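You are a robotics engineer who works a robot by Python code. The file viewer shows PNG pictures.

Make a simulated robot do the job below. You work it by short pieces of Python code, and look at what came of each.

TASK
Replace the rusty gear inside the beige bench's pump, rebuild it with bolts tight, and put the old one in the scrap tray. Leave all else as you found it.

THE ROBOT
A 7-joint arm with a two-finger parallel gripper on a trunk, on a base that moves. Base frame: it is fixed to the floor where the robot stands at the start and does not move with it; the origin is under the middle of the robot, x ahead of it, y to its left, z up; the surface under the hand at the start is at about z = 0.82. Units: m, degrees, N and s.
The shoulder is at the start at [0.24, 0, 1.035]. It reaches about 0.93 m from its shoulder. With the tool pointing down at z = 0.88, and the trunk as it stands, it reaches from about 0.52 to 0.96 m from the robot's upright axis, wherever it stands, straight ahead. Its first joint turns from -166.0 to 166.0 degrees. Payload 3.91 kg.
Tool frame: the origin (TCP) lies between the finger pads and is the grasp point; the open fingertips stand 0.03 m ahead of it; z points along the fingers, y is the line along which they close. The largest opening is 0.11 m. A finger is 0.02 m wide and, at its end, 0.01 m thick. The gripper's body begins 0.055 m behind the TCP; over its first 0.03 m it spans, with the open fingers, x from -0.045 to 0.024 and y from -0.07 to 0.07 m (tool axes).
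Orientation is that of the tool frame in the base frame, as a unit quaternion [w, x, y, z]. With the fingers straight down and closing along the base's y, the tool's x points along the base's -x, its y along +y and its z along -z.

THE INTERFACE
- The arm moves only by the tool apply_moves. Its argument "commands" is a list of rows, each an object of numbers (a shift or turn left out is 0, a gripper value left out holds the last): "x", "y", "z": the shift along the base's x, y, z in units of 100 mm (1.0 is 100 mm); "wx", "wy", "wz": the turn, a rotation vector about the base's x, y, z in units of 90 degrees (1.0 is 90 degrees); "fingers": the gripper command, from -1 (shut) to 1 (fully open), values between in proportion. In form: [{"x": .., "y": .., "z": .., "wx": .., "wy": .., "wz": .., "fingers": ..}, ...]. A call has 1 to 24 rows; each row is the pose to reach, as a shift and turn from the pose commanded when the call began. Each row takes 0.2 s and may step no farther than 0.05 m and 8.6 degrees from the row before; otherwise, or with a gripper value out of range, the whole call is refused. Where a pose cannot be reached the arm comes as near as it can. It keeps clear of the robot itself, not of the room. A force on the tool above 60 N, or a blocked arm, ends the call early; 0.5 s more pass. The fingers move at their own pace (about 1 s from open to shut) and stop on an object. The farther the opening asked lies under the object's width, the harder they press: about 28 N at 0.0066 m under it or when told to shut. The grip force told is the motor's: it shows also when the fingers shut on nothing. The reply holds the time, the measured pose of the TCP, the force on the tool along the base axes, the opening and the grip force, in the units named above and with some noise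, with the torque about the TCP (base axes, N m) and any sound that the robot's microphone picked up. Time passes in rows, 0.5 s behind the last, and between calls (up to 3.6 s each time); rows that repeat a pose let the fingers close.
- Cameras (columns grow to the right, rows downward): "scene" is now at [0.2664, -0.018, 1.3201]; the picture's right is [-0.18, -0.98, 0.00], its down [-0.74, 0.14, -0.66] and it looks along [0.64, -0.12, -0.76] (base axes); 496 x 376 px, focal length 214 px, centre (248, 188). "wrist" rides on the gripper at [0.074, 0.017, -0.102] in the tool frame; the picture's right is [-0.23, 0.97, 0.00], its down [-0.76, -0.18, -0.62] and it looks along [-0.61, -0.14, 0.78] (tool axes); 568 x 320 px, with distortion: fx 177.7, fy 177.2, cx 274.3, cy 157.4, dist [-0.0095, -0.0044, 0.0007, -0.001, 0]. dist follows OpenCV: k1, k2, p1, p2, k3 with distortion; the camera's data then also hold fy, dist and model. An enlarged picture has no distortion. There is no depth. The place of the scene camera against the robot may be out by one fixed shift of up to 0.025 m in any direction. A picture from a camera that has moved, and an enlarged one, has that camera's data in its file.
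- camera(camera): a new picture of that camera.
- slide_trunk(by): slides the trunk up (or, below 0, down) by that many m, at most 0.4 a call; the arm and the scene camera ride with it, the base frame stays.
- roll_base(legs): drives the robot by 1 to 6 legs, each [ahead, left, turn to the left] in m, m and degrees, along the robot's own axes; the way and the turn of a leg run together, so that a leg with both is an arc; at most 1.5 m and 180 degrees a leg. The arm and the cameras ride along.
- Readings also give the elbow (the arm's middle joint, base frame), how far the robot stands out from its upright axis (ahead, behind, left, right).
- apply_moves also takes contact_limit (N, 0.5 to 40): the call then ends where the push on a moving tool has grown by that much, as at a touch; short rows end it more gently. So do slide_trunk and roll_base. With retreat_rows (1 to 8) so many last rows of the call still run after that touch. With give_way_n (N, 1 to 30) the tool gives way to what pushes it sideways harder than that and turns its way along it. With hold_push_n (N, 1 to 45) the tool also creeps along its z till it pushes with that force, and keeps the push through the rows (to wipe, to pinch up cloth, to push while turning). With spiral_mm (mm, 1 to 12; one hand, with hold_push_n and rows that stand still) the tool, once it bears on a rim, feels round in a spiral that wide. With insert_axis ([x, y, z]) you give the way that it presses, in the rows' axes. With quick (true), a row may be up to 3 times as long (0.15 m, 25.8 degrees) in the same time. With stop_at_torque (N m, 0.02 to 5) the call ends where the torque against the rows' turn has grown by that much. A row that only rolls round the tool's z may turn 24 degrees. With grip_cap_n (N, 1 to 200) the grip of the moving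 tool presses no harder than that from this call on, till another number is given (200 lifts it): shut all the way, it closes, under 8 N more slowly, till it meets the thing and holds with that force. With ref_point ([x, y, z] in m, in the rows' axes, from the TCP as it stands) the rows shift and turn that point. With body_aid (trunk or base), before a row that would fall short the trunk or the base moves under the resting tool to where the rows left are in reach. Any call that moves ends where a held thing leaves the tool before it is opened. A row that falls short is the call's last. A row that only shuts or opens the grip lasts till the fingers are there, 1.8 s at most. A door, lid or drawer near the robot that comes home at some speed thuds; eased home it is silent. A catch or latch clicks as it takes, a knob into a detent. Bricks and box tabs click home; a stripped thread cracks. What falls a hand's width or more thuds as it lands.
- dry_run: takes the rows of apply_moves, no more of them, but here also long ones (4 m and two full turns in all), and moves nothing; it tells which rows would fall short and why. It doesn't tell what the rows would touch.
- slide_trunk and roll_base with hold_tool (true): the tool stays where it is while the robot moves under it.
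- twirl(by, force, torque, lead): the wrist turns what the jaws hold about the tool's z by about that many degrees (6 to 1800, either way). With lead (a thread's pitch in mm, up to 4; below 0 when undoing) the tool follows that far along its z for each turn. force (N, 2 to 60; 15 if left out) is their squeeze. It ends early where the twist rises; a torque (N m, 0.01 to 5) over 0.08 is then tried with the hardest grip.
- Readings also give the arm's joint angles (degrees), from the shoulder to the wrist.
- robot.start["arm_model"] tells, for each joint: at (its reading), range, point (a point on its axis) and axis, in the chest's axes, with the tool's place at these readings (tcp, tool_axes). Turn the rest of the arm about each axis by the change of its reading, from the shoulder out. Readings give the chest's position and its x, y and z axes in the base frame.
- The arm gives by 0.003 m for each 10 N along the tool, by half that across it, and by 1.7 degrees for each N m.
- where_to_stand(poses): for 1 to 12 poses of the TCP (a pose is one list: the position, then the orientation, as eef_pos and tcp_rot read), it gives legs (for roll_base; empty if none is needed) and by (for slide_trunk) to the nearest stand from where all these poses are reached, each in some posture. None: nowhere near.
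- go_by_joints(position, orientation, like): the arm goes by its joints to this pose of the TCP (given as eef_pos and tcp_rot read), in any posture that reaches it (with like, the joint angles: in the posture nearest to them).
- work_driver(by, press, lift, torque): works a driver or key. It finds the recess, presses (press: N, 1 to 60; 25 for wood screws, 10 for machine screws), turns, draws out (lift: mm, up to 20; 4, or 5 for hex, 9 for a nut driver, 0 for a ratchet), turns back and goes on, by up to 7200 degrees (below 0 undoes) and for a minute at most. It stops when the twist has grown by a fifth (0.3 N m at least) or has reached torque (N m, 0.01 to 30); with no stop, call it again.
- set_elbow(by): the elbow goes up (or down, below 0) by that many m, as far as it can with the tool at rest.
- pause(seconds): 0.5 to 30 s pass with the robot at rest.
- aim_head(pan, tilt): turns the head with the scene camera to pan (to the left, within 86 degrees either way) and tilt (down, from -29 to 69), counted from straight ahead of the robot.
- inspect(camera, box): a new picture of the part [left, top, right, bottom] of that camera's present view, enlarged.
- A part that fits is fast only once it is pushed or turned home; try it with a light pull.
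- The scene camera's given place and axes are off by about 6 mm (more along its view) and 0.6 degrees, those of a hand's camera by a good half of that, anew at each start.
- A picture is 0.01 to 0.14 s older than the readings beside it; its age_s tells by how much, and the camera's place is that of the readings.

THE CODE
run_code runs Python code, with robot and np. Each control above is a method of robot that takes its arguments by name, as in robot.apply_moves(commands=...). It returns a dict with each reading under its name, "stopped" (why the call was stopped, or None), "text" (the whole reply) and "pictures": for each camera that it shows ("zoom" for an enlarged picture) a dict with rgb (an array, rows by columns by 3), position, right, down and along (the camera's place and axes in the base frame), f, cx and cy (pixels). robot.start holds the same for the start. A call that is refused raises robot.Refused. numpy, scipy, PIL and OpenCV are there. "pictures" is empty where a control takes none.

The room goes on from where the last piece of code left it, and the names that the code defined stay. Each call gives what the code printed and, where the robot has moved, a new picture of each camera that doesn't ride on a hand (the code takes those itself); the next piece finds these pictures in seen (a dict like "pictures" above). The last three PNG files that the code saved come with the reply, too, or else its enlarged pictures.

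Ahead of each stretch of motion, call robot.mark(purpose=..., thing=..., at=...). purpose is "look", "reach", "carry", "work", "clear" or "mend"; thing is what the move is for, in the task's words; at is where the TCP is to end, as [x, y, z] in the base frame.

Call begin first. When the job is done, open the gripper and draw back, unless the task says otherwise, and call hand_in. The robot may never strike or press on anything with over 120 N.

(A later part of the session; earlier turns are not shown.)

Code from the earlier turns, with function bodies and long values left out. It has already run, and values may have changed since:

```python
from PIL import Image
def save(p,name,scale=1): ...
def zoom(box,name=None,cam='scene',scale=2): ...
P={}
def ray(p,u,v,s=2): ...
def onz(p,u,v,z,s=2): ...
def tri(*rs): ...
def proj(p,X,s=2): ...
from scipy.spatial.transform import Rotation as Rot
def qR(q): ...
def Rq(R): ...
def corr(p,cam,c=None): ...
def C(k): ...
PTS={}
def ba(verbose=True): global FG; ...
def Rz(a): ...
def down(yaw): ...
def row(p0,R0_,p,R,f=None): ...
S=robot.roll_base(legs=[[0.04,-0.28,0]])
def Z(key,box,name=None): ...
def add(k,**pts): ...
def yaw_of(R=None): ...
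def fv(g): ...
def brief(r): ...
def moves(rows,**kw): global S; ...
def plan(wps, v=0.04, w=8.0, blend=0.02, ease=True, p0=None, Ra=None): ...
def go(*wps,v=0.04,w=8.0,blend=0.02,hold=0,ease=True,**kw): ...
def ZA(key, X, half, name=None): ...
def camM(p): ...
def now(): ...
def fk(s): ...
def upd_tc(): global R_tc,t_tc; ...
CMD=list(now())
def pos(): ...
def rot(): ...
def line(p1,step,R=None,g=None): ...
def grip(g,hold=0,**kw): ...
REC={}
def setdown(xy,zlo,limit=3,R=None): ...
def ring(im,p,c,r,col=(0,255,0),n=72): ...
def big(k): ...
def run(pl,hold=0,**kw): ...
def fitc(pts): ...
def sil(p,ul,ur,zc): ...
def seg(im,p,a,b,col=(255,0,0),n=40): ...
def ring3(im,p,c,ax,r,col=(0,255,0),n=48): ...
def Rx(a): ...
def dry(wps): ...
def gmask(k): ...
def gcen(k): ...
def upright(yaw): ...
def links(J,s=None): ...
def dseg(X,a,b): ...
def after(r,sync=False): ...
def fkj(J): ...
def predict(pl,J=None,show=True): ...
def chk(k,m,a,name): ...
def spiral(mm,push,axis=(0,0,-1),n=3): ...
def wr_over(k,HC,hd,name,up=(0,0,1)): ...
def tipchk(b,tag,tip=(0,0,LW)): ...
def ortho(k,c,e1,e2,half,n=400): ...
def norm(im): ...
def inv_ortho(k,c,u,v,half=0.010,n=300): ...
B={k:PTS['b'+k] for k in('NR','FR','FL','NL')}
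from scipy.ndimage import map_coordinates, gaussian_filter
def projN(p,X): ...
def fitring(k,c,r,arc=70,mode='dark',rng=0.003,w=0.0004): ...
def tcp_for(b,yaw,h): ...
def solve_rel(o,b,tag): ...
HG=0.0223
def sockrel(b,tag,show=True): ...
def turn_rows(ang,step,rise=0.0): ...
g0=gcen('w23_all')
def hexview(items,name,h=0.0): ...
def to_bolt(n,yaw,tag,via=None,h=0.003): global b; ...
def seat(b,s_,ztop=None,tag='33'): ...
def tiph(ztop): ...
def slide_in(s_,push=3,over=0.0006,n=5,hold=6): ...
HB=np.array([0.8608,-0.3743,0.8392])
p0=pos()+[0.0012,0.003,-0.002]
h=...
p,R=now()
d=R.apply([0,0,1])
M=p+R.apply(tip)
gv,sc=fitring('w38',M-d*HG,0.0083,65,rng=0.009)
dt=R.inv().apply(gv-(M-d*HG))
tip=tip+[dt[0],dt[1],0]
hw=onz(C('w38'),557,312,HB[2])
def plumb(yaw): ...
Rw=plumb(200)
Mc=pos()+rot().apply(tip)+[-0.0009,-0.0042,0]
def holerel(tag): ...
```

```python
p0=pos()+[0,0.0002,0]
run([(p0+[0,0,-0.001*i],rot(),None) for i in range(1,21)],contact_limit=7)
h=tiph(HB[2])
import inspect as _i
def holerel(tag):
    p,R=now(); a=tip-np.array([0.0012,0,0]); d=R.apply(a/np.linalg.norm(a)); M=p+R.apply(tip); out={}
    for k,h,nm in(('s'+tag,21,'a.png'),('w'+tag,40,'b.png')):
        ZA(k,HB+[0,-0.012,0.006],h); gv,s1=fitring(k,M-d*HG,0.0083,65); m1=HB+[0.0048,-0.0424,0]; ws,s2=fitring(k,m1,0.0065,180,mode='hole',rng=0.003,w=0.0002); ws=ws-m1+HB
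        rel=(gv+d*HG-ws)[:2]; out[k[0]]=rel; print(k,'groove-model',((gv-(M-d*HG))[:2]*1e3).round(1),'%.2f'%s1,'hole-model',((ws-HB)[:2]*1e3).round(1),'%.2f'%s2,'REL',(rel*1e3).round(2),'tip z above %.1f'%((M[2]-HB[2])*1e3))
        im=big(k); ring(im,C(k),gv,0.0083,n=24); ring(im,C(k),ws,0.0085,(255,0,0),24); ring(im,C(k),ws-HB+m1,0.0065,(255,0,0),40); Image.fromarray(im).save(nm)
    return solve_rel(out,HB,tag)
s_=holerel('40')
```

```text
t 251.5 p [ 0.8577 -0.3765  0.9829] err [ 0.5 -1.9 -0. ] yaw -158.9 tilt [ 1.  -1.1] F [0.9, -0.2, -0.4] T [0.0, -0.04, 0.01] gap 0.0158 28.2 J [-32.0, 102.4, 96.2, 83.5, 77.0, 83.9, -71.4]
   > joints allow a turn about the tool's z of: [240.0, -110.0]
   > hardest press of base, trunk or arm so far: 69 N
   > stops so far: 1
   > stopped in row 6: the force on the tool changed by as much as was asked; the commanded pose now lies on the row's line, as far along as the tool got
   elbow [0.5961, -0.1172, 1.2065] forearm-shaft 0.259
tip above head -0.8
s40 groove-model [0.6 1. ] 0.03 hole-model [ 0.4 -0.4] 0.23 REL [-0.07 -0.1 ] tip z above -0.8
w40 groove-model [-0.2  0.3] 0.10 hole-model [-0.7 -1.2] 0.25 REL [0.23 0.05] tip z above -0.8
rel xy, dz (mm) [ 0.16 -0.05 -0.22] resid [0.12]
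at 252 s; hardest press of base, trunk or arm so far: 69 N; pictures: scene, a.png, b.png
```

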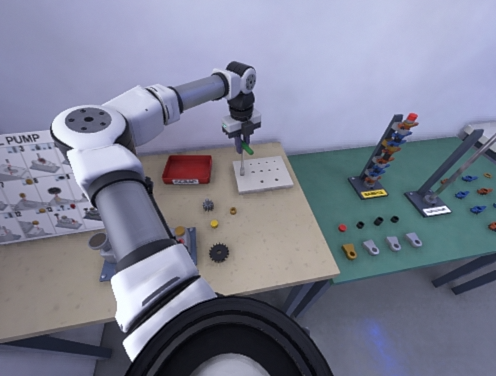

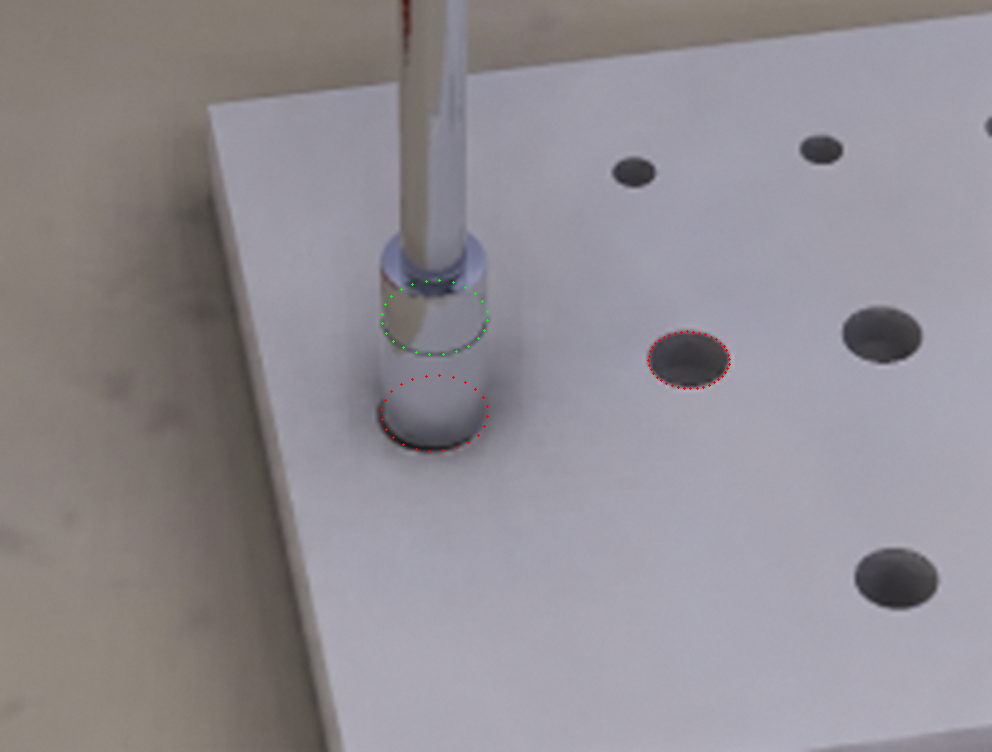

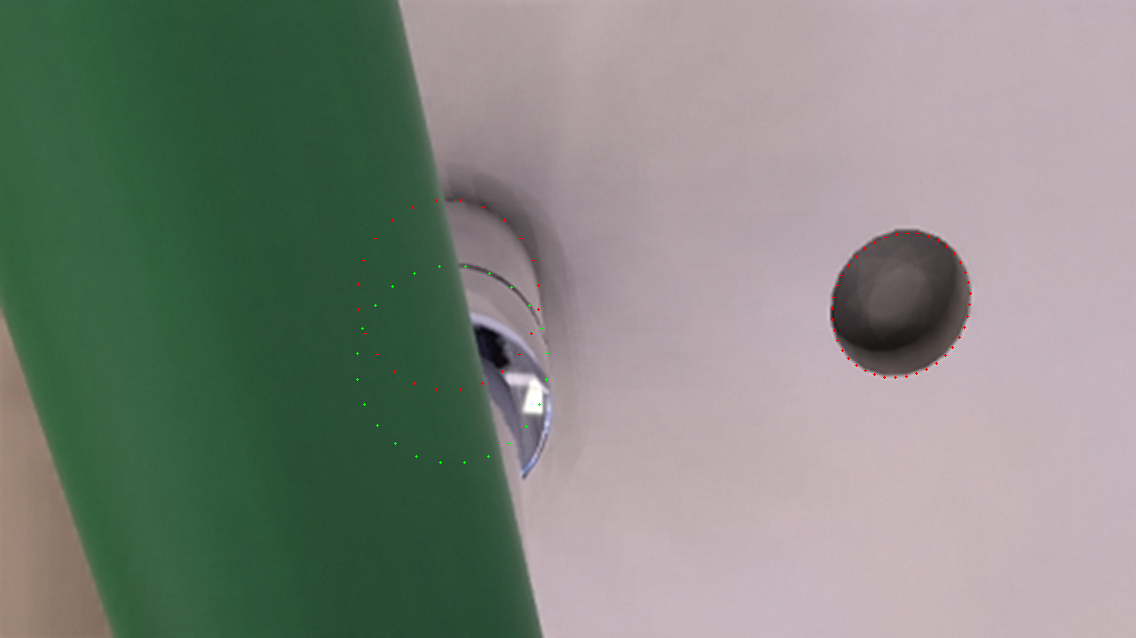

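```python
p0=pos()+[-0.0003,0.0004,0.0005]
run([(p0,rot(),None)]+[(p0+[0,0,-0.001*i],rot(),None) for i in range(1,21)],contact_limit=7)
h=tiph(HB[2])
s_=holerel('41')
```

```text
t 253.4 p [ 0.8581 -0.3757  0.9831] err [ 0.9 -1.   0.1] yaw -158.9 tilt [ 1.  -1.2] F [0.3, -0.5, 0.7] T [-0.04, -0.03, -0.03] gap 0.0158 28.2 J [-32.1, 102.4, 96.2, 83.6, 76.9, 83.8, -71.4]
   > joints allow a turn about the tool's z of: [240.0, -110.0]
   > hardest press of base, trunk or arm so far: 69 N
   > stops so far: 1
   > stopped in row 7: the force on the tool changed by as much as was asked; the commanded pose now lies on the row's line, as far along as the tool got
   elbow [0.5987, -0.1159, 1.2095] forearm-shaft 0.259
tip above head -0.6
s41 groove-model [0.  0.7] 0.03 hole-model [ 0.5 -0.4] 0.23 REL [-0.3   0.22] tip z above -0.6
w41 groove-model [-0.2  0.3] 0.10 hole-model [-0.2 -1. ] 0.25 REL [0.21 0.4 ] tip z above -0.6
rel xy, dz (mm) [ 0.09  0.27 -0.38] resid [0.16]
at 253 s; hardest press of base, trunk or arm so far: 69 N; pictures: scene, a.png, b.png
```

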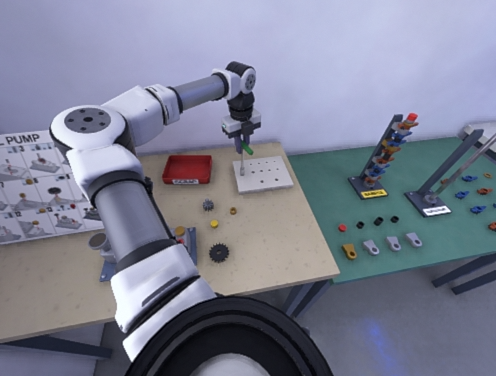

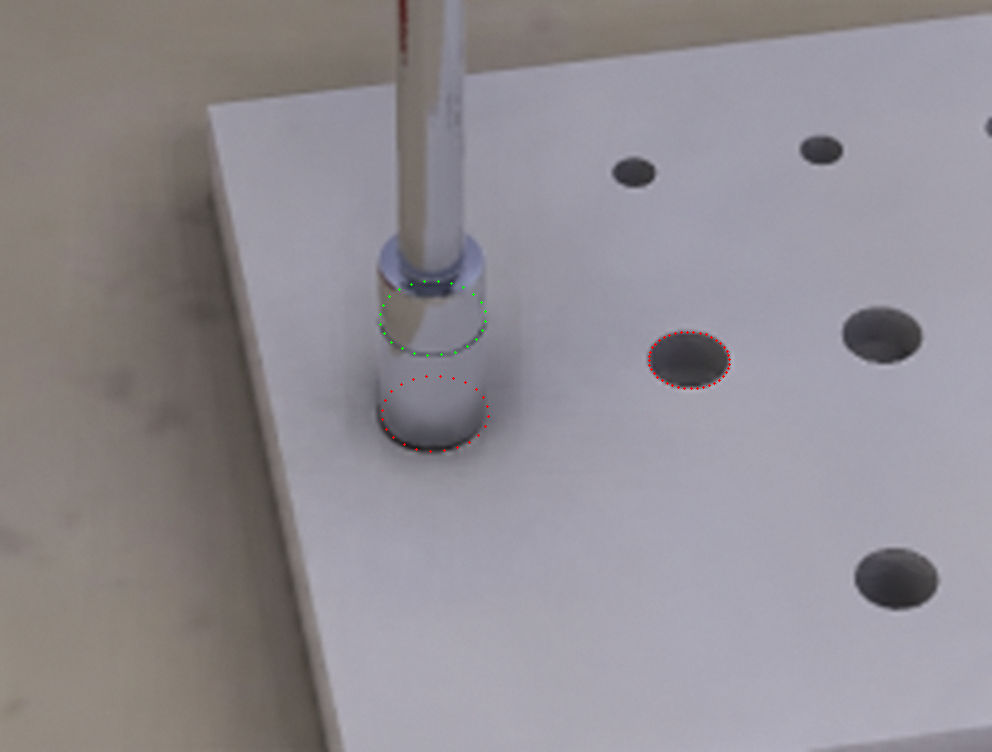

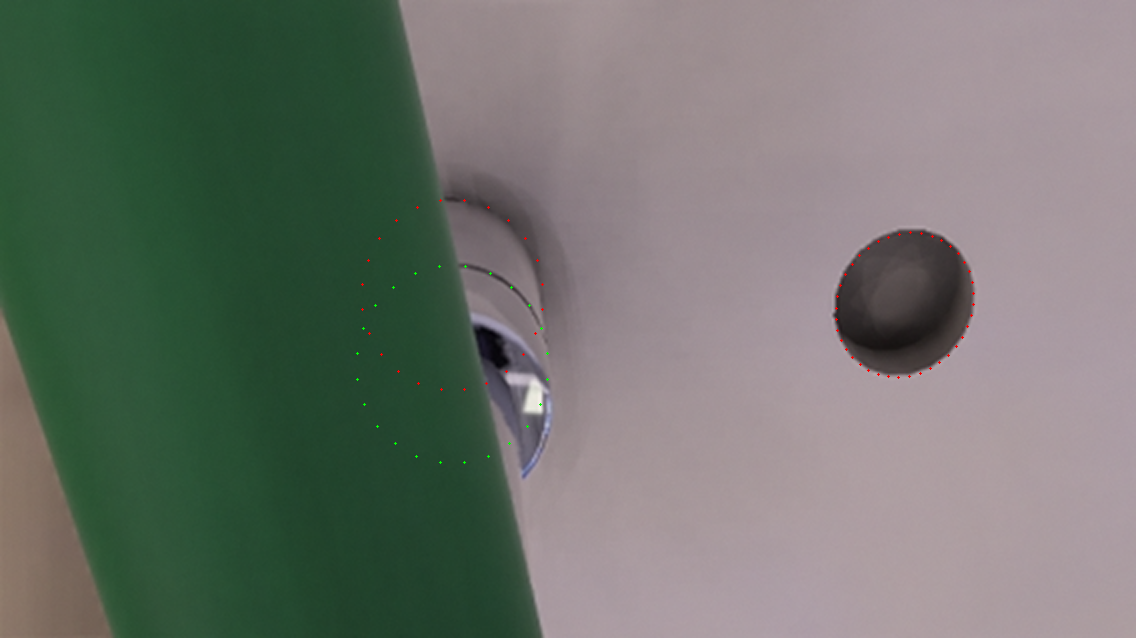

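```python
p0=pos()+[-0.0007,0.0001,0.0005]
run([(p0,rot(),None)]+[(p0+[0,0,-0.001*i],rot(),None) for i in range(1,21)],contact_limit=7)
h=tiph(HB[2])
s_=holerel('42')
if h>-0.004:
    spiral(1,3); h=tiph(HB[2]); ZA('s43',HB+[0,0,0.01],21,'c.png')
```

```text
t 255.2 p [ 0.8563 -0.3751  0.9836] err [-0.2 -0.6  0.1] yaw -158.9 tilt [ 1.  -1.1] F [-0.1, 0.0, 0.4] T [-0.03, -0.09, 0.03] gap 0.0158 28.1 J [-32.2, 102.5, 96.2, 83.9, 77.0, 83.7, -71.5]
   > joints allow a turn about the tool's z of: [240.0, -110.0]
   > hardest press of base, trunk or arm so far: 69 N
   > stops so far: 1
   > stopped in row 6: the force on the tool changed by as much as was asked; the commanded pose now lies on the row's line, as far along as the tool got
   elbow [0.5987, -0.1159, 1.2095] forearm-shaft 0.259
tip above head -0.1
s42 groove-model [0.7 0. ] 0.03 hole-model [ 0.5 -0.4] 0.23 REL [-1.44  0.48] tip z above -0.1
w42 groove-model [-0.2  0.3] 0.10 hole-model [-1.5 -0.3] 0.25 REL [-0.3  0.6] tip z above -0.1
rel xy, dz (mm) [-0.55  0.44 -0.87] resid [0.15]
t 260.8 p [ 0.857  -0.3747  0.9675] err [0. 0. 0.] yaw -158.9 tilt [ 0.4 -1.1] F [-0.4, 0.9, 1.8] T [0.0, -0.01, -0.01] gap 0.0158 28.1 J [-31.9, 101.4, 97.3, 83.6, 77.5, 83.1, -71.4]
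   > mean force: [0.15, 0.11, 0.16]
   > joints allow a turn about the tool's z of: [240.0, -100.0]
   > the tool went since the first touch: [0.0, 0.0004, -0.015]
   > hardest press of base, trunk or arm so far: 69 N
   > stops so far: 1
   > stopped in row 3: it sank and bears again, or is held from two sides; the commanded pose is now the measured one
   elbow [0.6002, -0.1163, 1.2026] forearm-shaft 0.252
tip above head -16.3
at 261 s; hardest press of base, trunk or arm so far: 69 N; pictures: scene, a.png, b.png, c.png
```

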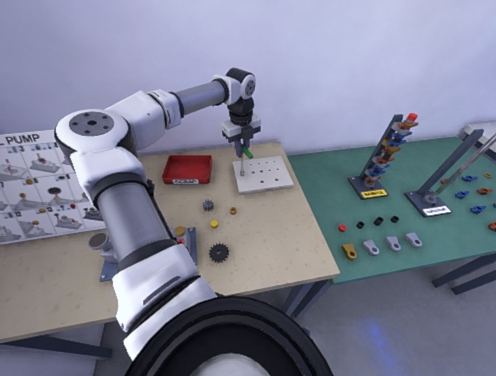

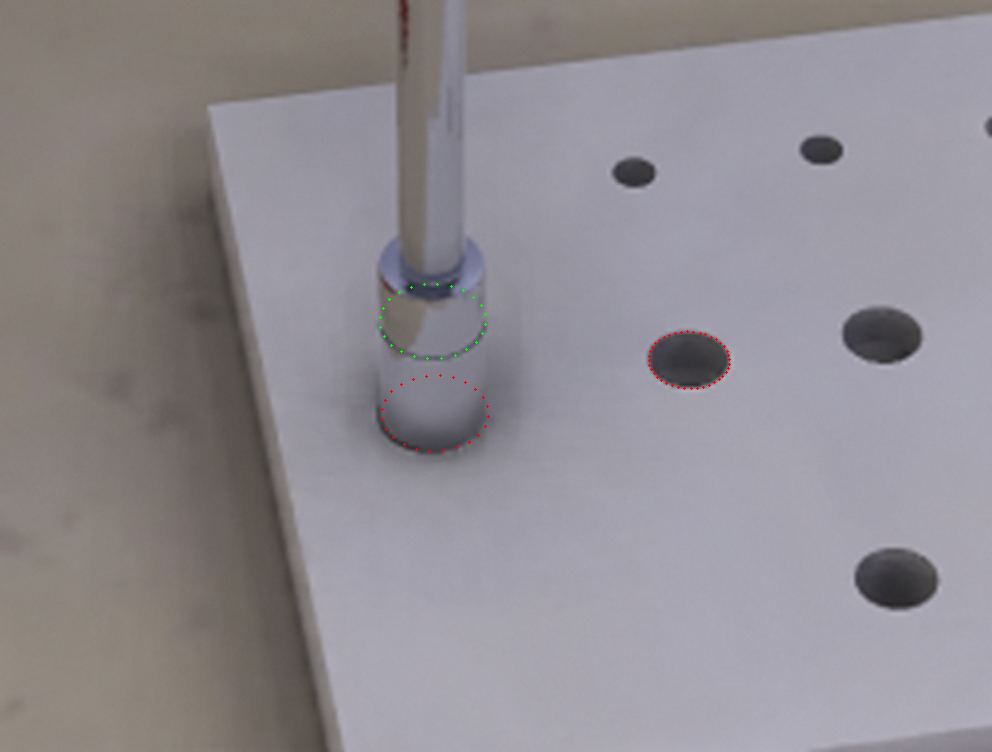

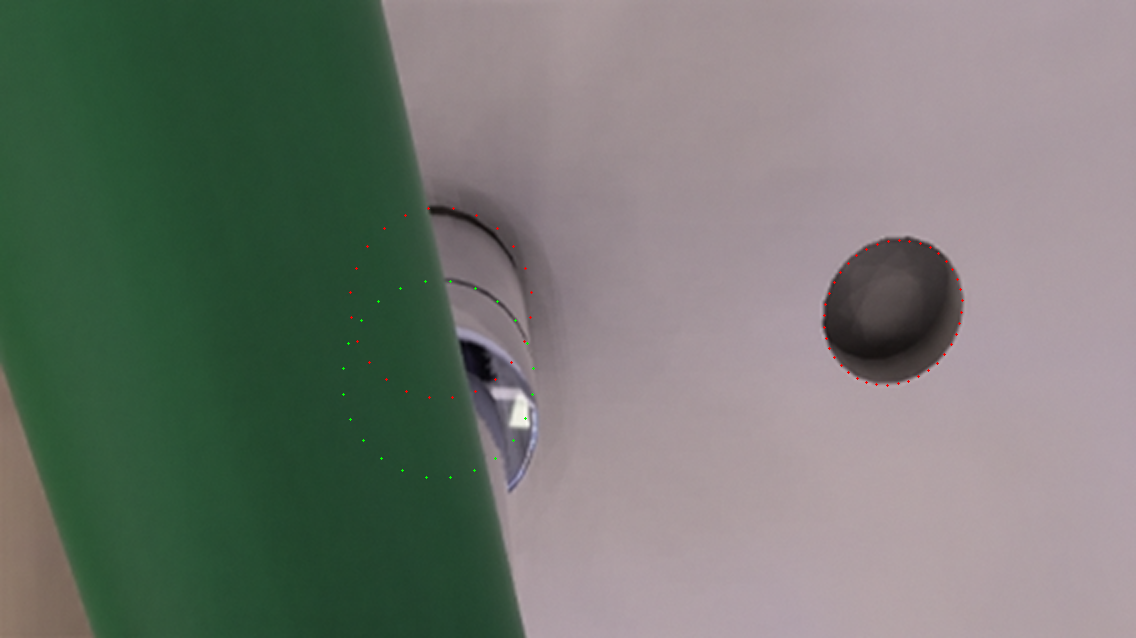

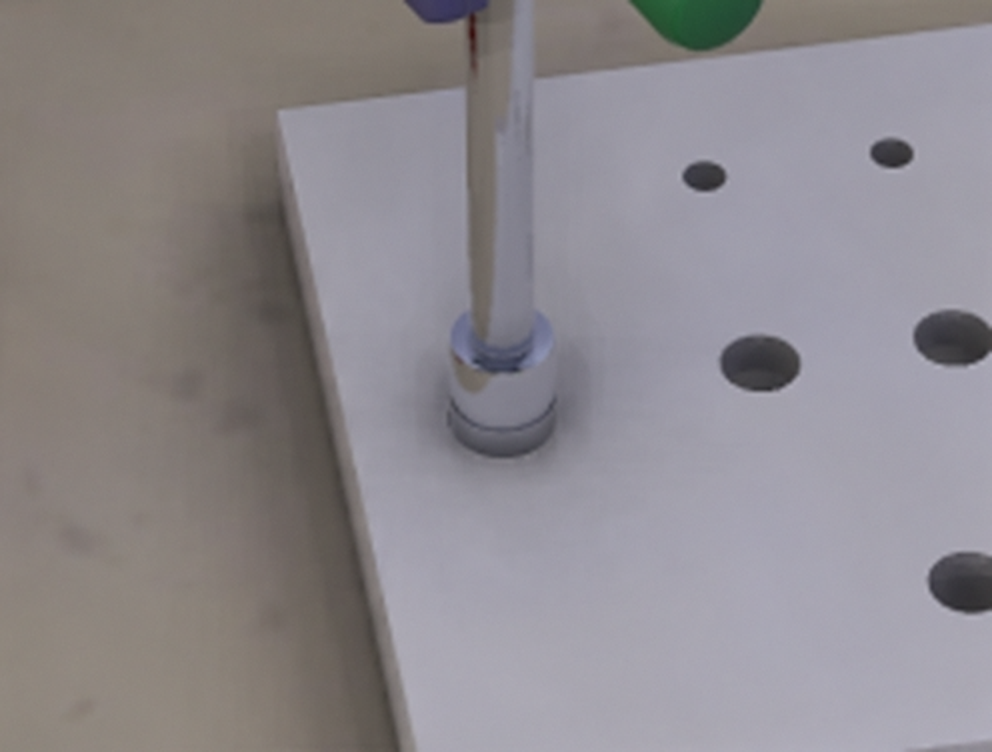

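```python
REC['wr_park']=now()
st=tri(ray(C('w_pump'),922,371),ray(C('s16'),177,422)); print('strainer',st,np.linalg.norm(onz(C('w_pump'),838,385,st[0][2])-onz(C('w_pump'),1007,352,st[0][2]))/2,[np.linalg.norm((st[0]-B[n])[:2]) for n in('NL','FL')])
b=B['NR']; T=np.array([b[0],b[1],0.9372])
robot.mark(purpose='reach',thing='near right cover bolt, to unscrew it by hand',at=list(T))
grip(0.034)
pl=plan([(pos()+[0,0,0.065],None,0.034),([0.62,-0.15,1.01],down(105),0.022),(T+[0,0,0.04],down(102)),(T+[0,0,0.015],)],blend=0.025); predict(pl); run(pl,hold=1)
def headfit(k,b,z=None):
    c=np.array([b[0],b[1],b[2] if z is None else z]); return fitring(k,c,0.0031,180,rng=0.003,w=0.0003)
def boltlook(b,tag,name='a.png'):
    k='w'+tag; ZA(k,b,36); c,sc=headfit(k,b); p,R=now(); ax_=p+R.apply([0,0,1])*((p[2]-b[2])); print('head',c,'%.2f'%sc,'hand axis - head (mm)',((ax_-c)[:2]*1e3).round(1))
    im=big(k); ring(im,C(k),c,0.0031,n=24); Image.fromarray(im).save(name); return (ax_-c)[:2]
d_=boltlook(b,'44')
```

```text
strainer (array([0.6116, 0.024 , 0.9306]), [np.float64(0.2), np.float64(0.2)]) 0.021586545051134 [np.float64(0.054631800991313255), np.float64(0.054833667868687666)]
t 261.6 p [ 0.857  -0.3748  0.9674] err [-0.  -0.1 -0.1] yaw -158.9 tilt [ 0.3 -1. ] F [0.2, -0.4, 0.4] T [0.0, -0.02, -0.01] gap 0.0337 0.1 J [-31.8, 101.4, 97.3, 83.6, 77.5, 83.1, -71.4]
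   > mean force: [0.28, 0.3, 0.23]
   > joints allow a turn about the tool's z of: [240.0, -100.0]
   > hardest press of base, trunk or arm so far: 69 N
   > stops so far: 1
   elbow [0.6002, -0.1163, 1.2026] forearm-shaft 0.252
pred J [-95.  92.  87. 135.  87.  91.  37.] min shaft 0.211 sheet 0.238 elbow z 1.150
t 265.6 p [ 0.5797 -0.1168  0.9512] err [-0.9  2.5 -1. ] yaw 102.0 tilt [-0.3 -0.4] F [-0.4, -0.8, 0.1] T [-0.02, 0.01, -0.02] gap 0.0218 0.1 J [-95.4, 91.4, 87.0, 135.2, 86.5, 91.0, 38.2]
   > joints allow a turn about the tool's z of: [130.0, -210.0]
   > hardest press of base, trunk or arm so far: 69 N
   > stops so far: 1
   elbow [0.2783, 0.0888, 1.1499] forearm-shaft 0.210
head [ 0.58   -0.1193  0.9123] 0.18 hand axis - head (mm) [-0.5  2.2]
at 266 s; hardest press of base, trunk or arm so far: 69 N; pictures: scene, a.png
```

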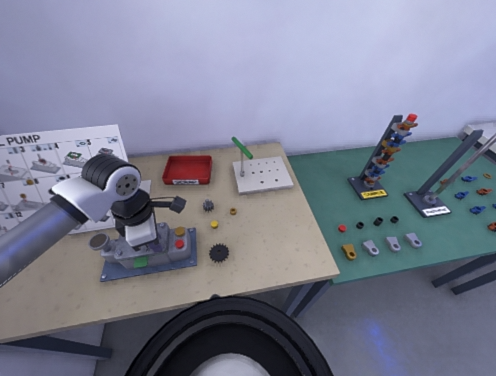

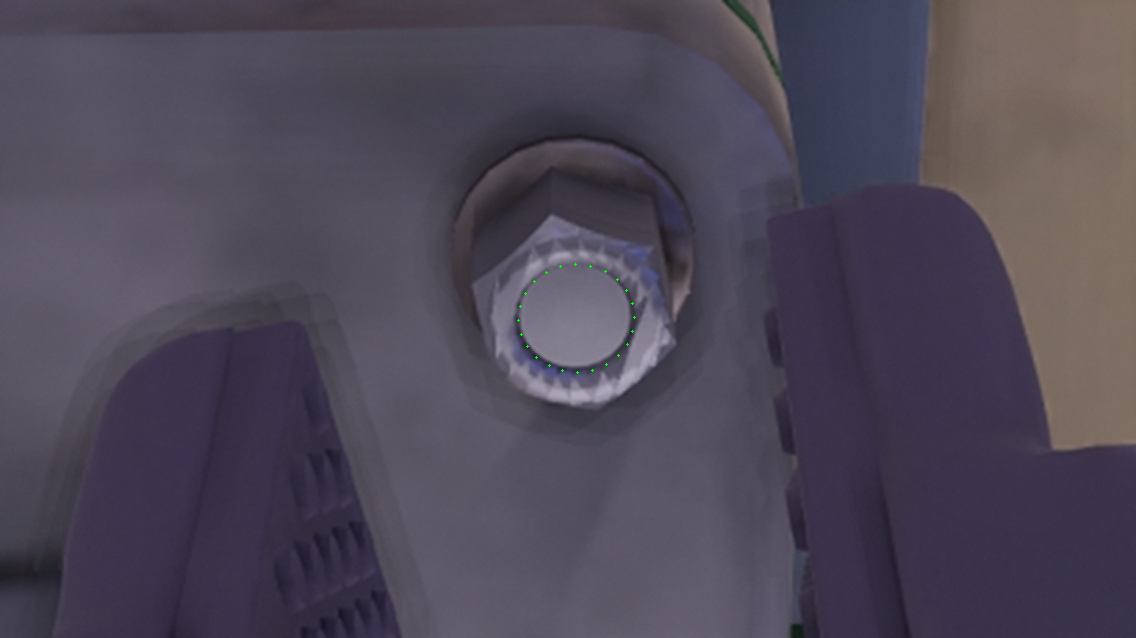

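```python
CMD[0]=CMD[0]+[-0.0005,0.002,-0.0005]
go((T,down(102)),v=0.01)
robot.mark(purpose='work',thing='near right cover bolt: unscrew',at=list(T+[0,0,0.01]))
r=robot.twirl(by=-720,force=15,lead=-1); after(r,sync=True)
def boltz(n,tag):
    b=B[n]; ZA('s'+tag,b+[0,0,0.005],21); ZA('w'+tag,b+[0,0,0.005],36,'b.png'); im=big('s'+tag)
    for h in(0,0.005,0.010): ring(im,C('s'+tag),b+[0,0,h],0.0031,n=20)
    Image.fromarray(im).save('a.png')
boltz('NR','45')
```

```text
t 266.6 p [ 0.5801 -0.1211  0.9381] err [-0.5 -1.7  0.9] yaw 101.9 tilt [-0.2 -0.3] F [0.8, 0.0, 0.0] T [0.0, -0.03, -0.03] gap 0.0218 0.1 J [-94.8, 90.6, 89.2, 135.5, 88.6, 90.1, 37.4]
   > joints allow a turn about the tool's z of: [130.0, -210.0]
   > hardest press of base, trunk or arm so far: 69 N
   > stops so far: 1
   elbow [0.2863, 0.0877, 1.1446] forearm-shaft 0.198
t 322.6 p [ 0.5804 -0.1202  0.9403] err [0. 0. 0.] yaw 101.2 tilt [-0.8  0.2] F [0.8, 0.0, 0.0] T [0.0, -0.01, 0.03] gap 0.0162 0.0 J [-94.1, 83.6, 85.1, 135.3, 90.7, 98.7, 37.9]
   > mean force: [-0.12, 0.19, -0.24]
   > hardest press of base, trunk or arm so far: 69 N
   > stops so far: 1
   > fingers rolled: -720.0
   > strokes: 6
   elbow [0.2883, 0.0868, 1.0954] forearm-shaft 0.196
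at 323 s; hardest press of base, trunk or arm so far: 69 N; pictures: scene, b.png, a.png
```

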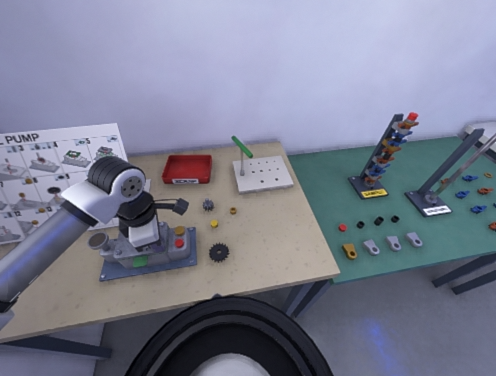

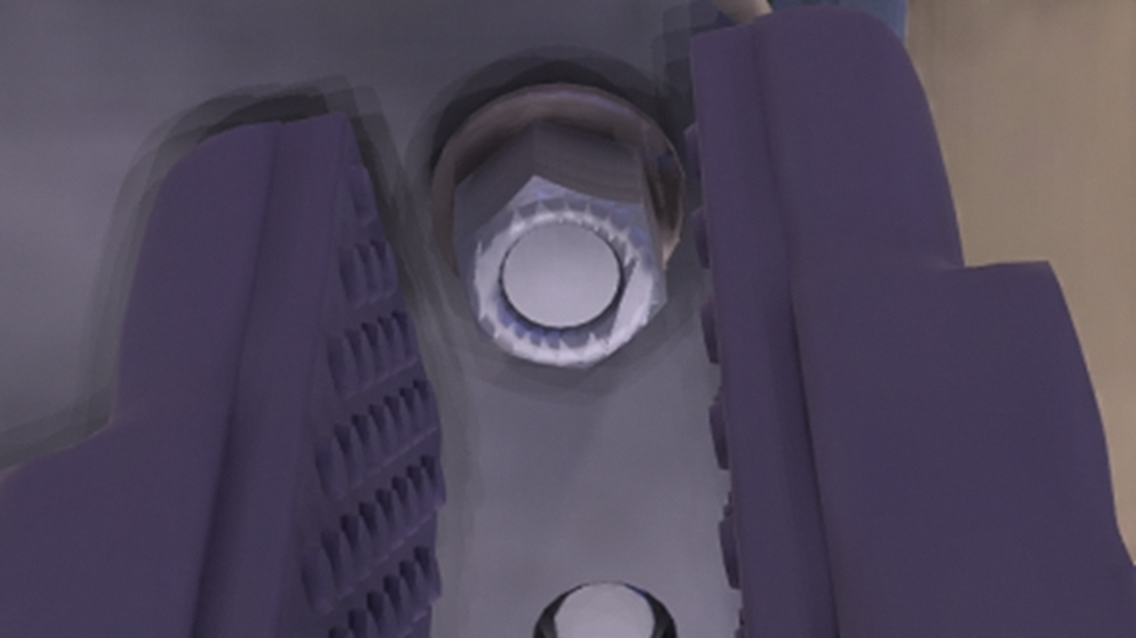

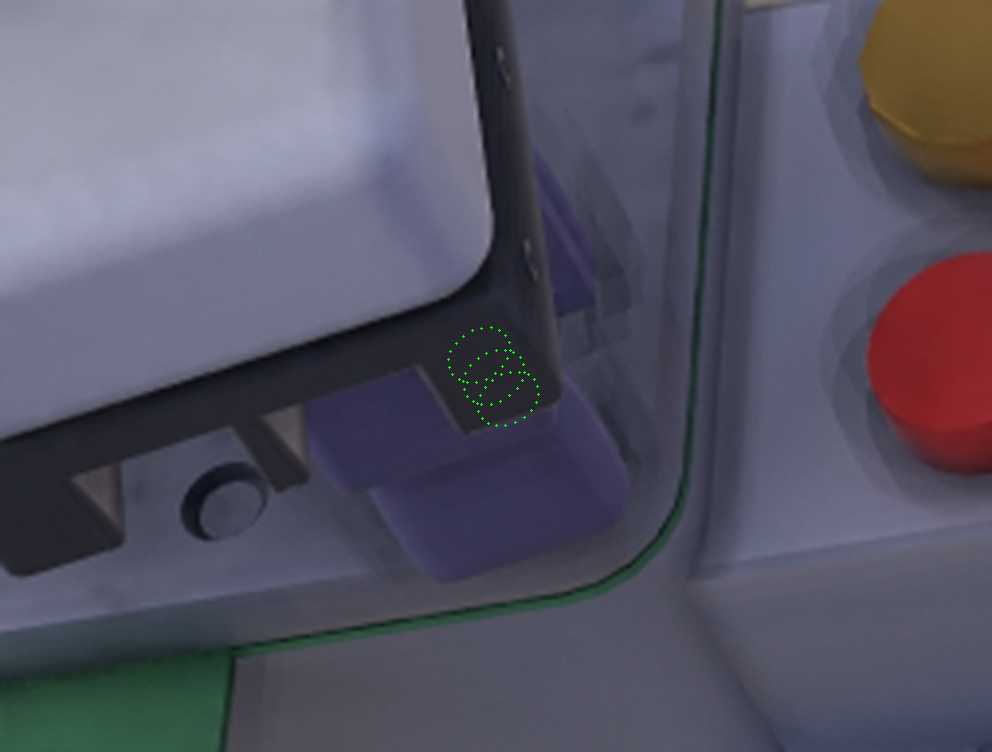

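```python
ZA('w46',B['NR']+[0,0.012,0],60,'a.png')
def rise(k,n,ref,zs=np.arange(0,0.016,0.0005)):
    b=B[n]; c,sc=fitring(k,PTS[ref],0.0044,180,mode='hole',rng=0.003,w=0.0003); off=c-PTS[ref]; off[2]=0
    res=[]
    for h in zs:
        f,s=fitring(k,b+off+[0,0,h],0.0031,180,rng=0.0006,w=0.0003); res.append((s,h,np.linalg.norm(f-b-off-[0,0,h])))
    good=[r for r in res if r[0]>0.8*max(res)[0]]; best=min(good,key=lambda r:r[2]); print('ref off',(off*1e3).round(1),'%.2f'%sc,'rise %.1f mm'%(best[1]*1e3),'score %.2f'%best[0],'lat %.2f'%(best[2]*1e3)); return best[1]
rise('w46','NR','dowelhole')
```

```text
ref off [ 0.4 -1.1  0. ] 0.21 rise 3.0 mm score 0.16 lat 0.38
at 323 s; hardest press of base, trunk or arm so far: 69 N; pictures: a.png
```

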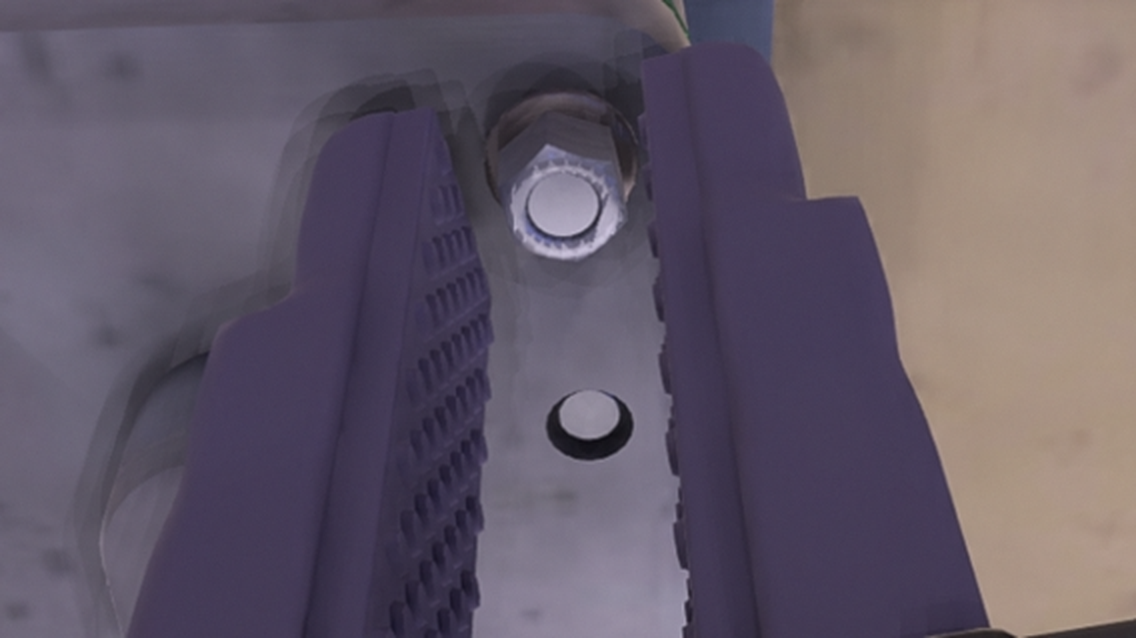

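```python
YAW=[102.0]
def quiet(r,sync=False):
    global S
    S=r; p,R=now()
    if sync: CMD[:]=[p,R]
    ex=[l for l in r['text'].split('\n') if l.startswith(('heard','stopped','mean force','the ')) ]
    print('t',r['clock'],'err',((p-CMD[0])*1e3).round(1),'z %.4f'%p[2],'yaw %.1f'%yaw_of(R),'F',r['force'],'Tz',r['ft_torque'][2],'gap',r['finger_gap'],'elb',r['elbow'][2],'j7',r['joint angles'][6],[e[:60] for e in ex]); return r
def roll_rows(ang,step=23):
    n=int(np.ceil(abs(ang)/step+0.8)); sp=np.ones(n)
    if n>2: sp[0]=sp[-1]=0.6
    return list(np.cumsum(sp)/sp.sum()*ang)
def stroke(ang,g,dz=0.0,dxy=(0,0),hold=0,step=23,**kw):
    # set the grip, shift a little, then roll about the vertical
    rows=[dict(fingers=fv(g))]; sh=dict(x=float(dxy[0]*10),y=float(dxy[1]*10),z=float(dz*10))
    if dz or any(dxy): rows.append(dict(sh))
    rows+=[dict(sh,wz=float(a/90)) for a in roll_rows(ang,step)]; rows+=[rows[-1]]*hold
    r=robot.apply_moves(commands=rows,**kw)
    if r['stopped']:
        y=yaw_of(now()[1]); YAW[0]=y+360*round((YAW[0]+ang/2-y)/360); return quiet(r,sync=True)
    YAW[0]+=ang; CMD[:]=[pos()+[dxy[0],dxy[1],dz],Rz(ang)*rot()]; return quiet(r)
def pulltest(d=0.004,lim=3):
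    p0=pos(); rows=[dict(z=float(10*d*(i+1)/4)) for i in range(4)]
    r=robot.apply_moves(commands=rows,contact_limit=lim)
    CMD[0]=np.array([p0[0],p0[1],now()[0][2]]) if r['stopped'] else p0+[0,0,d]
    quiet(r); return not r['stopped']
run([(np.array([0.5804,-0.1198,0.9400]),down(102),fv(0.019))])
stroke(-120,0.019)
stroke(300,0.003,hold=1)
free=pulltest(); print('free',free)
```

```text
t 323.4 p [ 0.581  -0.1169  0.9411] err [0.6 2.9 1.1] yaw 102.0 tilt [0.  0.1] F [-1.3, 0.3, -0.5] T [0.01, 0.01, 0.01] gap 0.019 0.1 J [-94.7, 83.4, 85.1, 135.6, 91.2, 98.3, 37.5]
   > joints allow a turn about the tool's z of: [130.0, -210.0]
   > hardest press of base, trunk or arm so far: 69 N
   > stops so far: 1
   elbow [0.285, 0.0851, 1.0952] forearm-shaft 0.196
t 325.4 err [0.  1.8 0.1] z 0.9401 yaw -18.1 F [-0.2, -0.3, -0.2] Tz 0.01 gap 0.019 elb 1.1042 j7 157.8 []
t 329.6 err [0.2 1.1 1.3] z 0.9413 yaw -77.5 F [0.7, -3.7, 3.6] Tz -0.05 gap 0.0092 elb 1.12 j7 -143.2 []
t 330.8 err [0.3 1.1 0. ] z 0.9413 yaw -77.4 F [-0.3, -2.3, 0.3] Tz 0.01 gap 0.0092 elb 1.12 j7 -143.2 ['stopped in row 4: the force on the tool changed by as much a']
free False
at 331 s; hardest press of base, trunk or arm so far: 69 N; pictures: scene
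```

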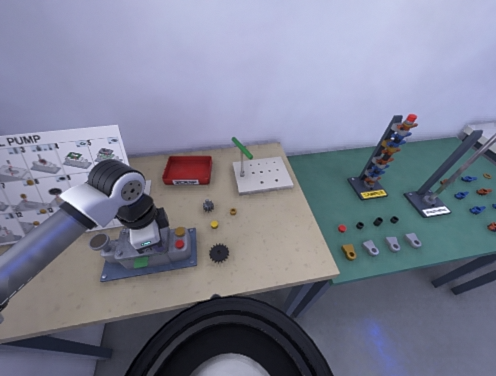

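```python
def cycle(dxy=(0,0)):
    stroke(-300,0.019,dxy=dxy)
    r=stroke(300,0.003,hold=1)
    if r['stopped']: return None
    return pulltest()
NS=1; dxy=(0,-0.0009)
for i in range(5):
    free=cycle(dxy); NS+=1; print('stroke',NS,'free',free)
    if free is not False: break
    F=np.array(S['force'][:2]); dxy=tuple(np.clip(F*0.00012,-0.0005,0.0005)) if np.linalg.norm(F)>2 else (0,0)
ZA('w47',B['NR']+[0,0,0.005],50,'a.png'); ZA('s47',B['NR']+[0,0,0.005],25,'b.png');
```

```text
t 334.8 err [-0.8  1.1  0.5] z 0.9418 yaw -17.8 F [0.1, 0.7, -0.5] Tz -0.03 gap 0.019 elb 1.1278 j7 157.1 []
t 338.7 err [-0.5  0.3  0.5] z 0.9418 yaw -77.7 F [0.2, -0.3, 2.0] Tz -0.02 gap 0.0092 elb 1.1547 j7 -142.8 []
t 339.8 err [-0.6  0.4  0. ] z 0.9418 yaw -77.6 F [-0.3, -0.5, -0.8] Tz 0.0 gap 0.0092 elb 1.1549 j7 -142.8 ['stopped in row 3: the force on the tool changed by as much a']
stroke 2 free False
t 343.9 err [ 0.7  1.2 -0.1] z 0.9418 yaw -17.9 F [0.5, 1.4, -0.4] Tz -0.03 gap 0.0188 elb 1.1271 j7 157.2 []
t 347.7 err [-0.6 -0.3  2. ] z 0.9439 yaw -77.7 F [0.1, 0.4, 0.0] Tz -0.03 gap 0.0092 elb 1.157 j7 -142.8 []
t 348.8 err [0.1 1.1 0. ] z 0.9425 yaw -77.8 F [0.7, -0.2, -0.2] Tz -0.01 gap 0.0092 elb 1.1555 j7 -142.5 ['stopped in row 3: the force on the tool changed by as much a']
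stroke 3 free False
t 352.8 err [ 1.8  1.1 -0.4] z 0.9421 yaw -18.0 F [1.0, 0.0, 0.0] Tz 0.0 gap 0.0191 elb 1.1301 j7 157.4 []
t 356.6 err [ 0.4  0.8 -1. ] z 0.9415 yaw -77.6 F [-0.7, -0.5, -0.3] Tz -0.01 gap 0.009 elb 1.1569 j7 -142.8 []
t 357.8 err [-0.5  1.5 -0.4] z 0.9460 yaw -78.0 F [0.3, -0.2, -0.7] Tz 0.01 gap 0.009 elb 1.161 j7 -142.3 []
stroke 4 free True
at 358 s; hardest press of base, trunk or arm so far: 69 N; pictures: scene, a.png, b.png
```

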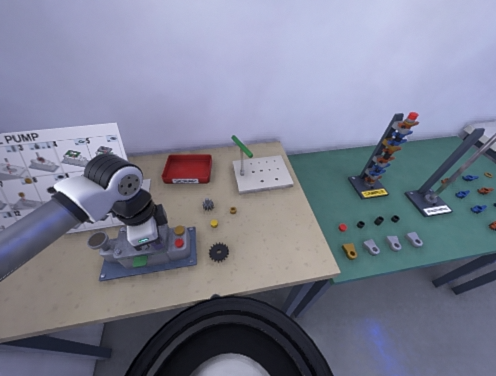

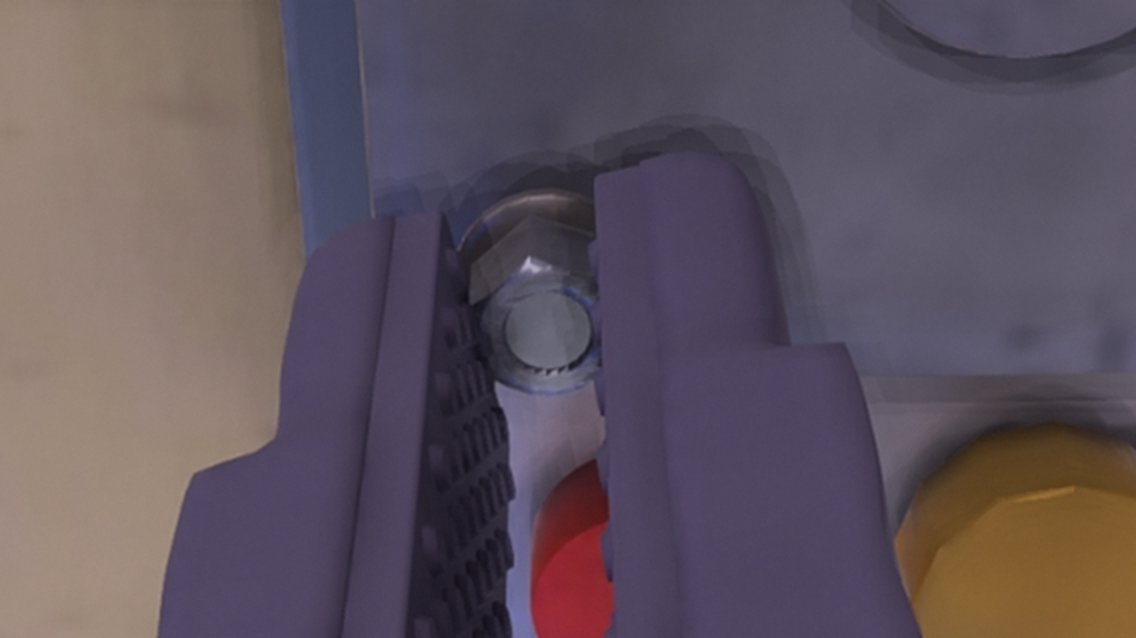

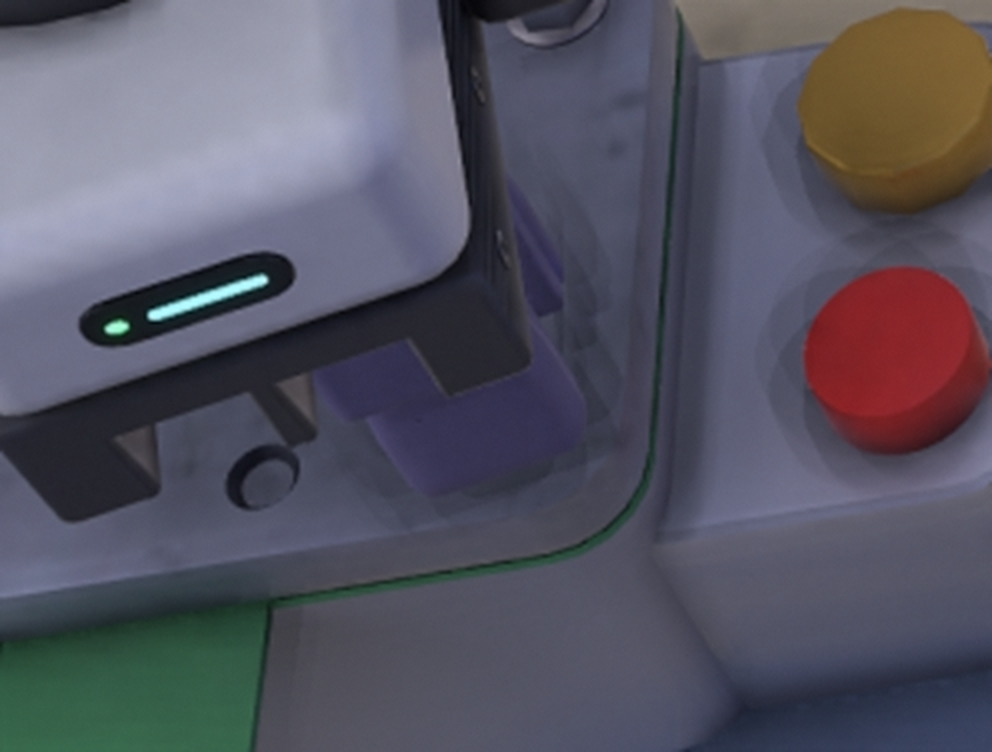

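```python
p0=pos(); r=robot.apply_moves(commands=[dict(z=-0.01*i) for i in range(1,9)],contact_limit=2)
CMD[0]=np.array([p0[0],p0[1],now()[0][2]]); quiet(r)
free=pulltest(0.004); print(free)
```

```text
t 359.6 err [ 1.5 -0.1  0. ] z 0.9427 yaw -77.9 F [-0.1, 0.0, -0.3] Tz 0.0 gap 0.009 elb 1.1585 j7 -142.6 ['stopped in row 6: the force on the tool changed by as much a']
t 360.7 err [0.3 1.1 0. ] z 0.9467 yaw -78.0 F [0.2, -0.5, -1.2] Tz 0.02 gap 0.009 elb 1.158 j7 -142.5 []
True
at 361 s; hardest press of base, trunk or arm so far: 69 N; pictures: scene
```

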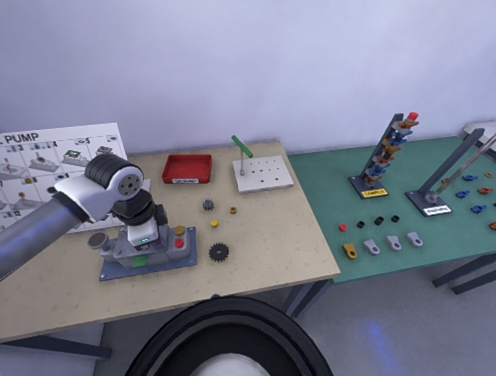

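```python
def transit(wps,yaw1,g=None,v=0.03,hold=1,step=20):
    # vertical tool, continuous yaw from YAW[0] to yaw1 along a rounded path
    pl=plan([(w,) for w in wps],v=v,blend=0.015); n=max(len(pl),int(np.ceil(abs(yaw1-YAW[0])/step))+3)
    pts=np.array([pos()]+[p for p,_,_ in pl]); t=np.linspace(0,1,len(pts)); tt=np.linspace(0,1,n+1)[1:]
    P_=np.c_[[np.interp(tt,t,pts[:,k]) for k in range(3)]].T
    w=np.ones(n); w[0]=0.2; w[1]=0.7; w[-1]=0.2; w[-2]=0.7; A=np.cumsum(w)/w.sum()*(yaw1-YAW[0])
    predict([(p,down(YAW[0]+a)) for p,a in zip(P_,A)])
    rows=[dict(x=float(d[0]),y=float(d[1]),z=float(d[2]),wz=float(a/90),**({} if g is None else {'fingers':fv(g)})) for d,a in zip((P_-pos())*10,A)]; rows+=[rows[-1]]*hold
    r=robot.apply_moves(commands=rows,quick=bool(np.abs(np.diff(np.r_[0,A])).max()>8.5))
    CMD[:]=[P_[-1],Rz(yaw1-YAW[0])*rot()]; YAW[0]=yaw1
    return quiet(r,sync=bool(r['stopped']))
def let_go(dz=-0.0035,g=0.021):
    r=robot.apply_moves(commands=[dict(z=float(dz*10)),dict(z=float(dz*10)),dict(z=float(dz*10),fingers=fv(g))]); CMD[0]=pos()+[0,0,dz]; quiet(r)
def hexang(k,c):
    p=C(k); g=gaussian_filter(np.log(np.asarray(P[k]['rgb']).astype(float).mean(2)+12),0.8); out=[]
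    for a0 in np.arange(0,60,1.0):
        s=0
        for j in range(6):
            an=np.radians(a0+30+60*j); nrm=np.array([np.cos(an),np.sin(an),0]); tg=np.array([-nrm[1],nrm[0],0]); X=np.array(c)+[0,0,-0.0004]+nrm*0.005+np.linspace(-0.0024,0.0024,12)[:,None]*tg
            f=lambda d:map_coordinates(g,projN(p,X+nrm*d)[::-1],order=1,mode='nearest')
            s+=np.abs(f(0.00025)-f(-0.00025)).clip(0,0.4).mean()
        out.append(s)
    return float(np.argmax(out))
let_go()
b=B['FR']; T=np.array([b[0],b[1],0.9372])
robot.mark(purpose='reach',thing='far right cover bolt, to unscrew it by hand',at=list(T))
run([(pos()+[0,0,0.012],rot(),None)])
transit([pos()+[0,0,0.012],T+[0,0,0.03],T+[0,0,0.015]],28)
d_=boltlook(b,'48'); print('hex',hexang('w48',headfit('w48',b)[0])); ZA('s48',B['NR']+[0,0,0.005],21,'b.png');
```

```text
t 361.8 err [1.  0.8 0.8] z 0.9439 yaw -78.0 F [0.5, -0.4, -0.4] Tz 0.01 gap 0.0209 elb 1.1584 j7 -142.5 ['mean force: [0.06, 0.21, -0.17]']
t 362.4 p [ 0.5805 -0.1198  0.9563] err [0.1 0.9 1.1] yaw -77.9 tilt [-0.2  0.1] F [0.1, -1.0, 0.4] T [0.01, 0.0, 0.01] gap 0.0209 0.1 J [-95.1, 94.9, 86.7, 135.5, 84.1, 88.9, -142.4]
   > joints allow a turn about the tool's z of: [310.0, -30.0]
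   > hardest press of base, trunk or arm so far: 69 N
   > stops so far: 1
   elbow [0.2826, 0.0864, 1.1661] forearm-shaft 0.215
pred J [-85.  87.  85. 125.  89.  95. 112.] min shaft 0.195 sheet 0.224 elbow z 1.124
t 366.1 err [-0.1  1.3 -0.3] z 0.9519 yaw 28.2 F [0.5, -0.5, -0.9] Tz 0.01 gap 0.0209 elb 1.1182 j7 112.4 []
head [ 0.6419 -0.1197  0.9123] 0.17 hand axis - head (mm) [0.4 1.7]
hex 27.0
at 366 s; hardest press of base, trunk or arm so far: 69 N; pictures: scene, a.png, b.png
```

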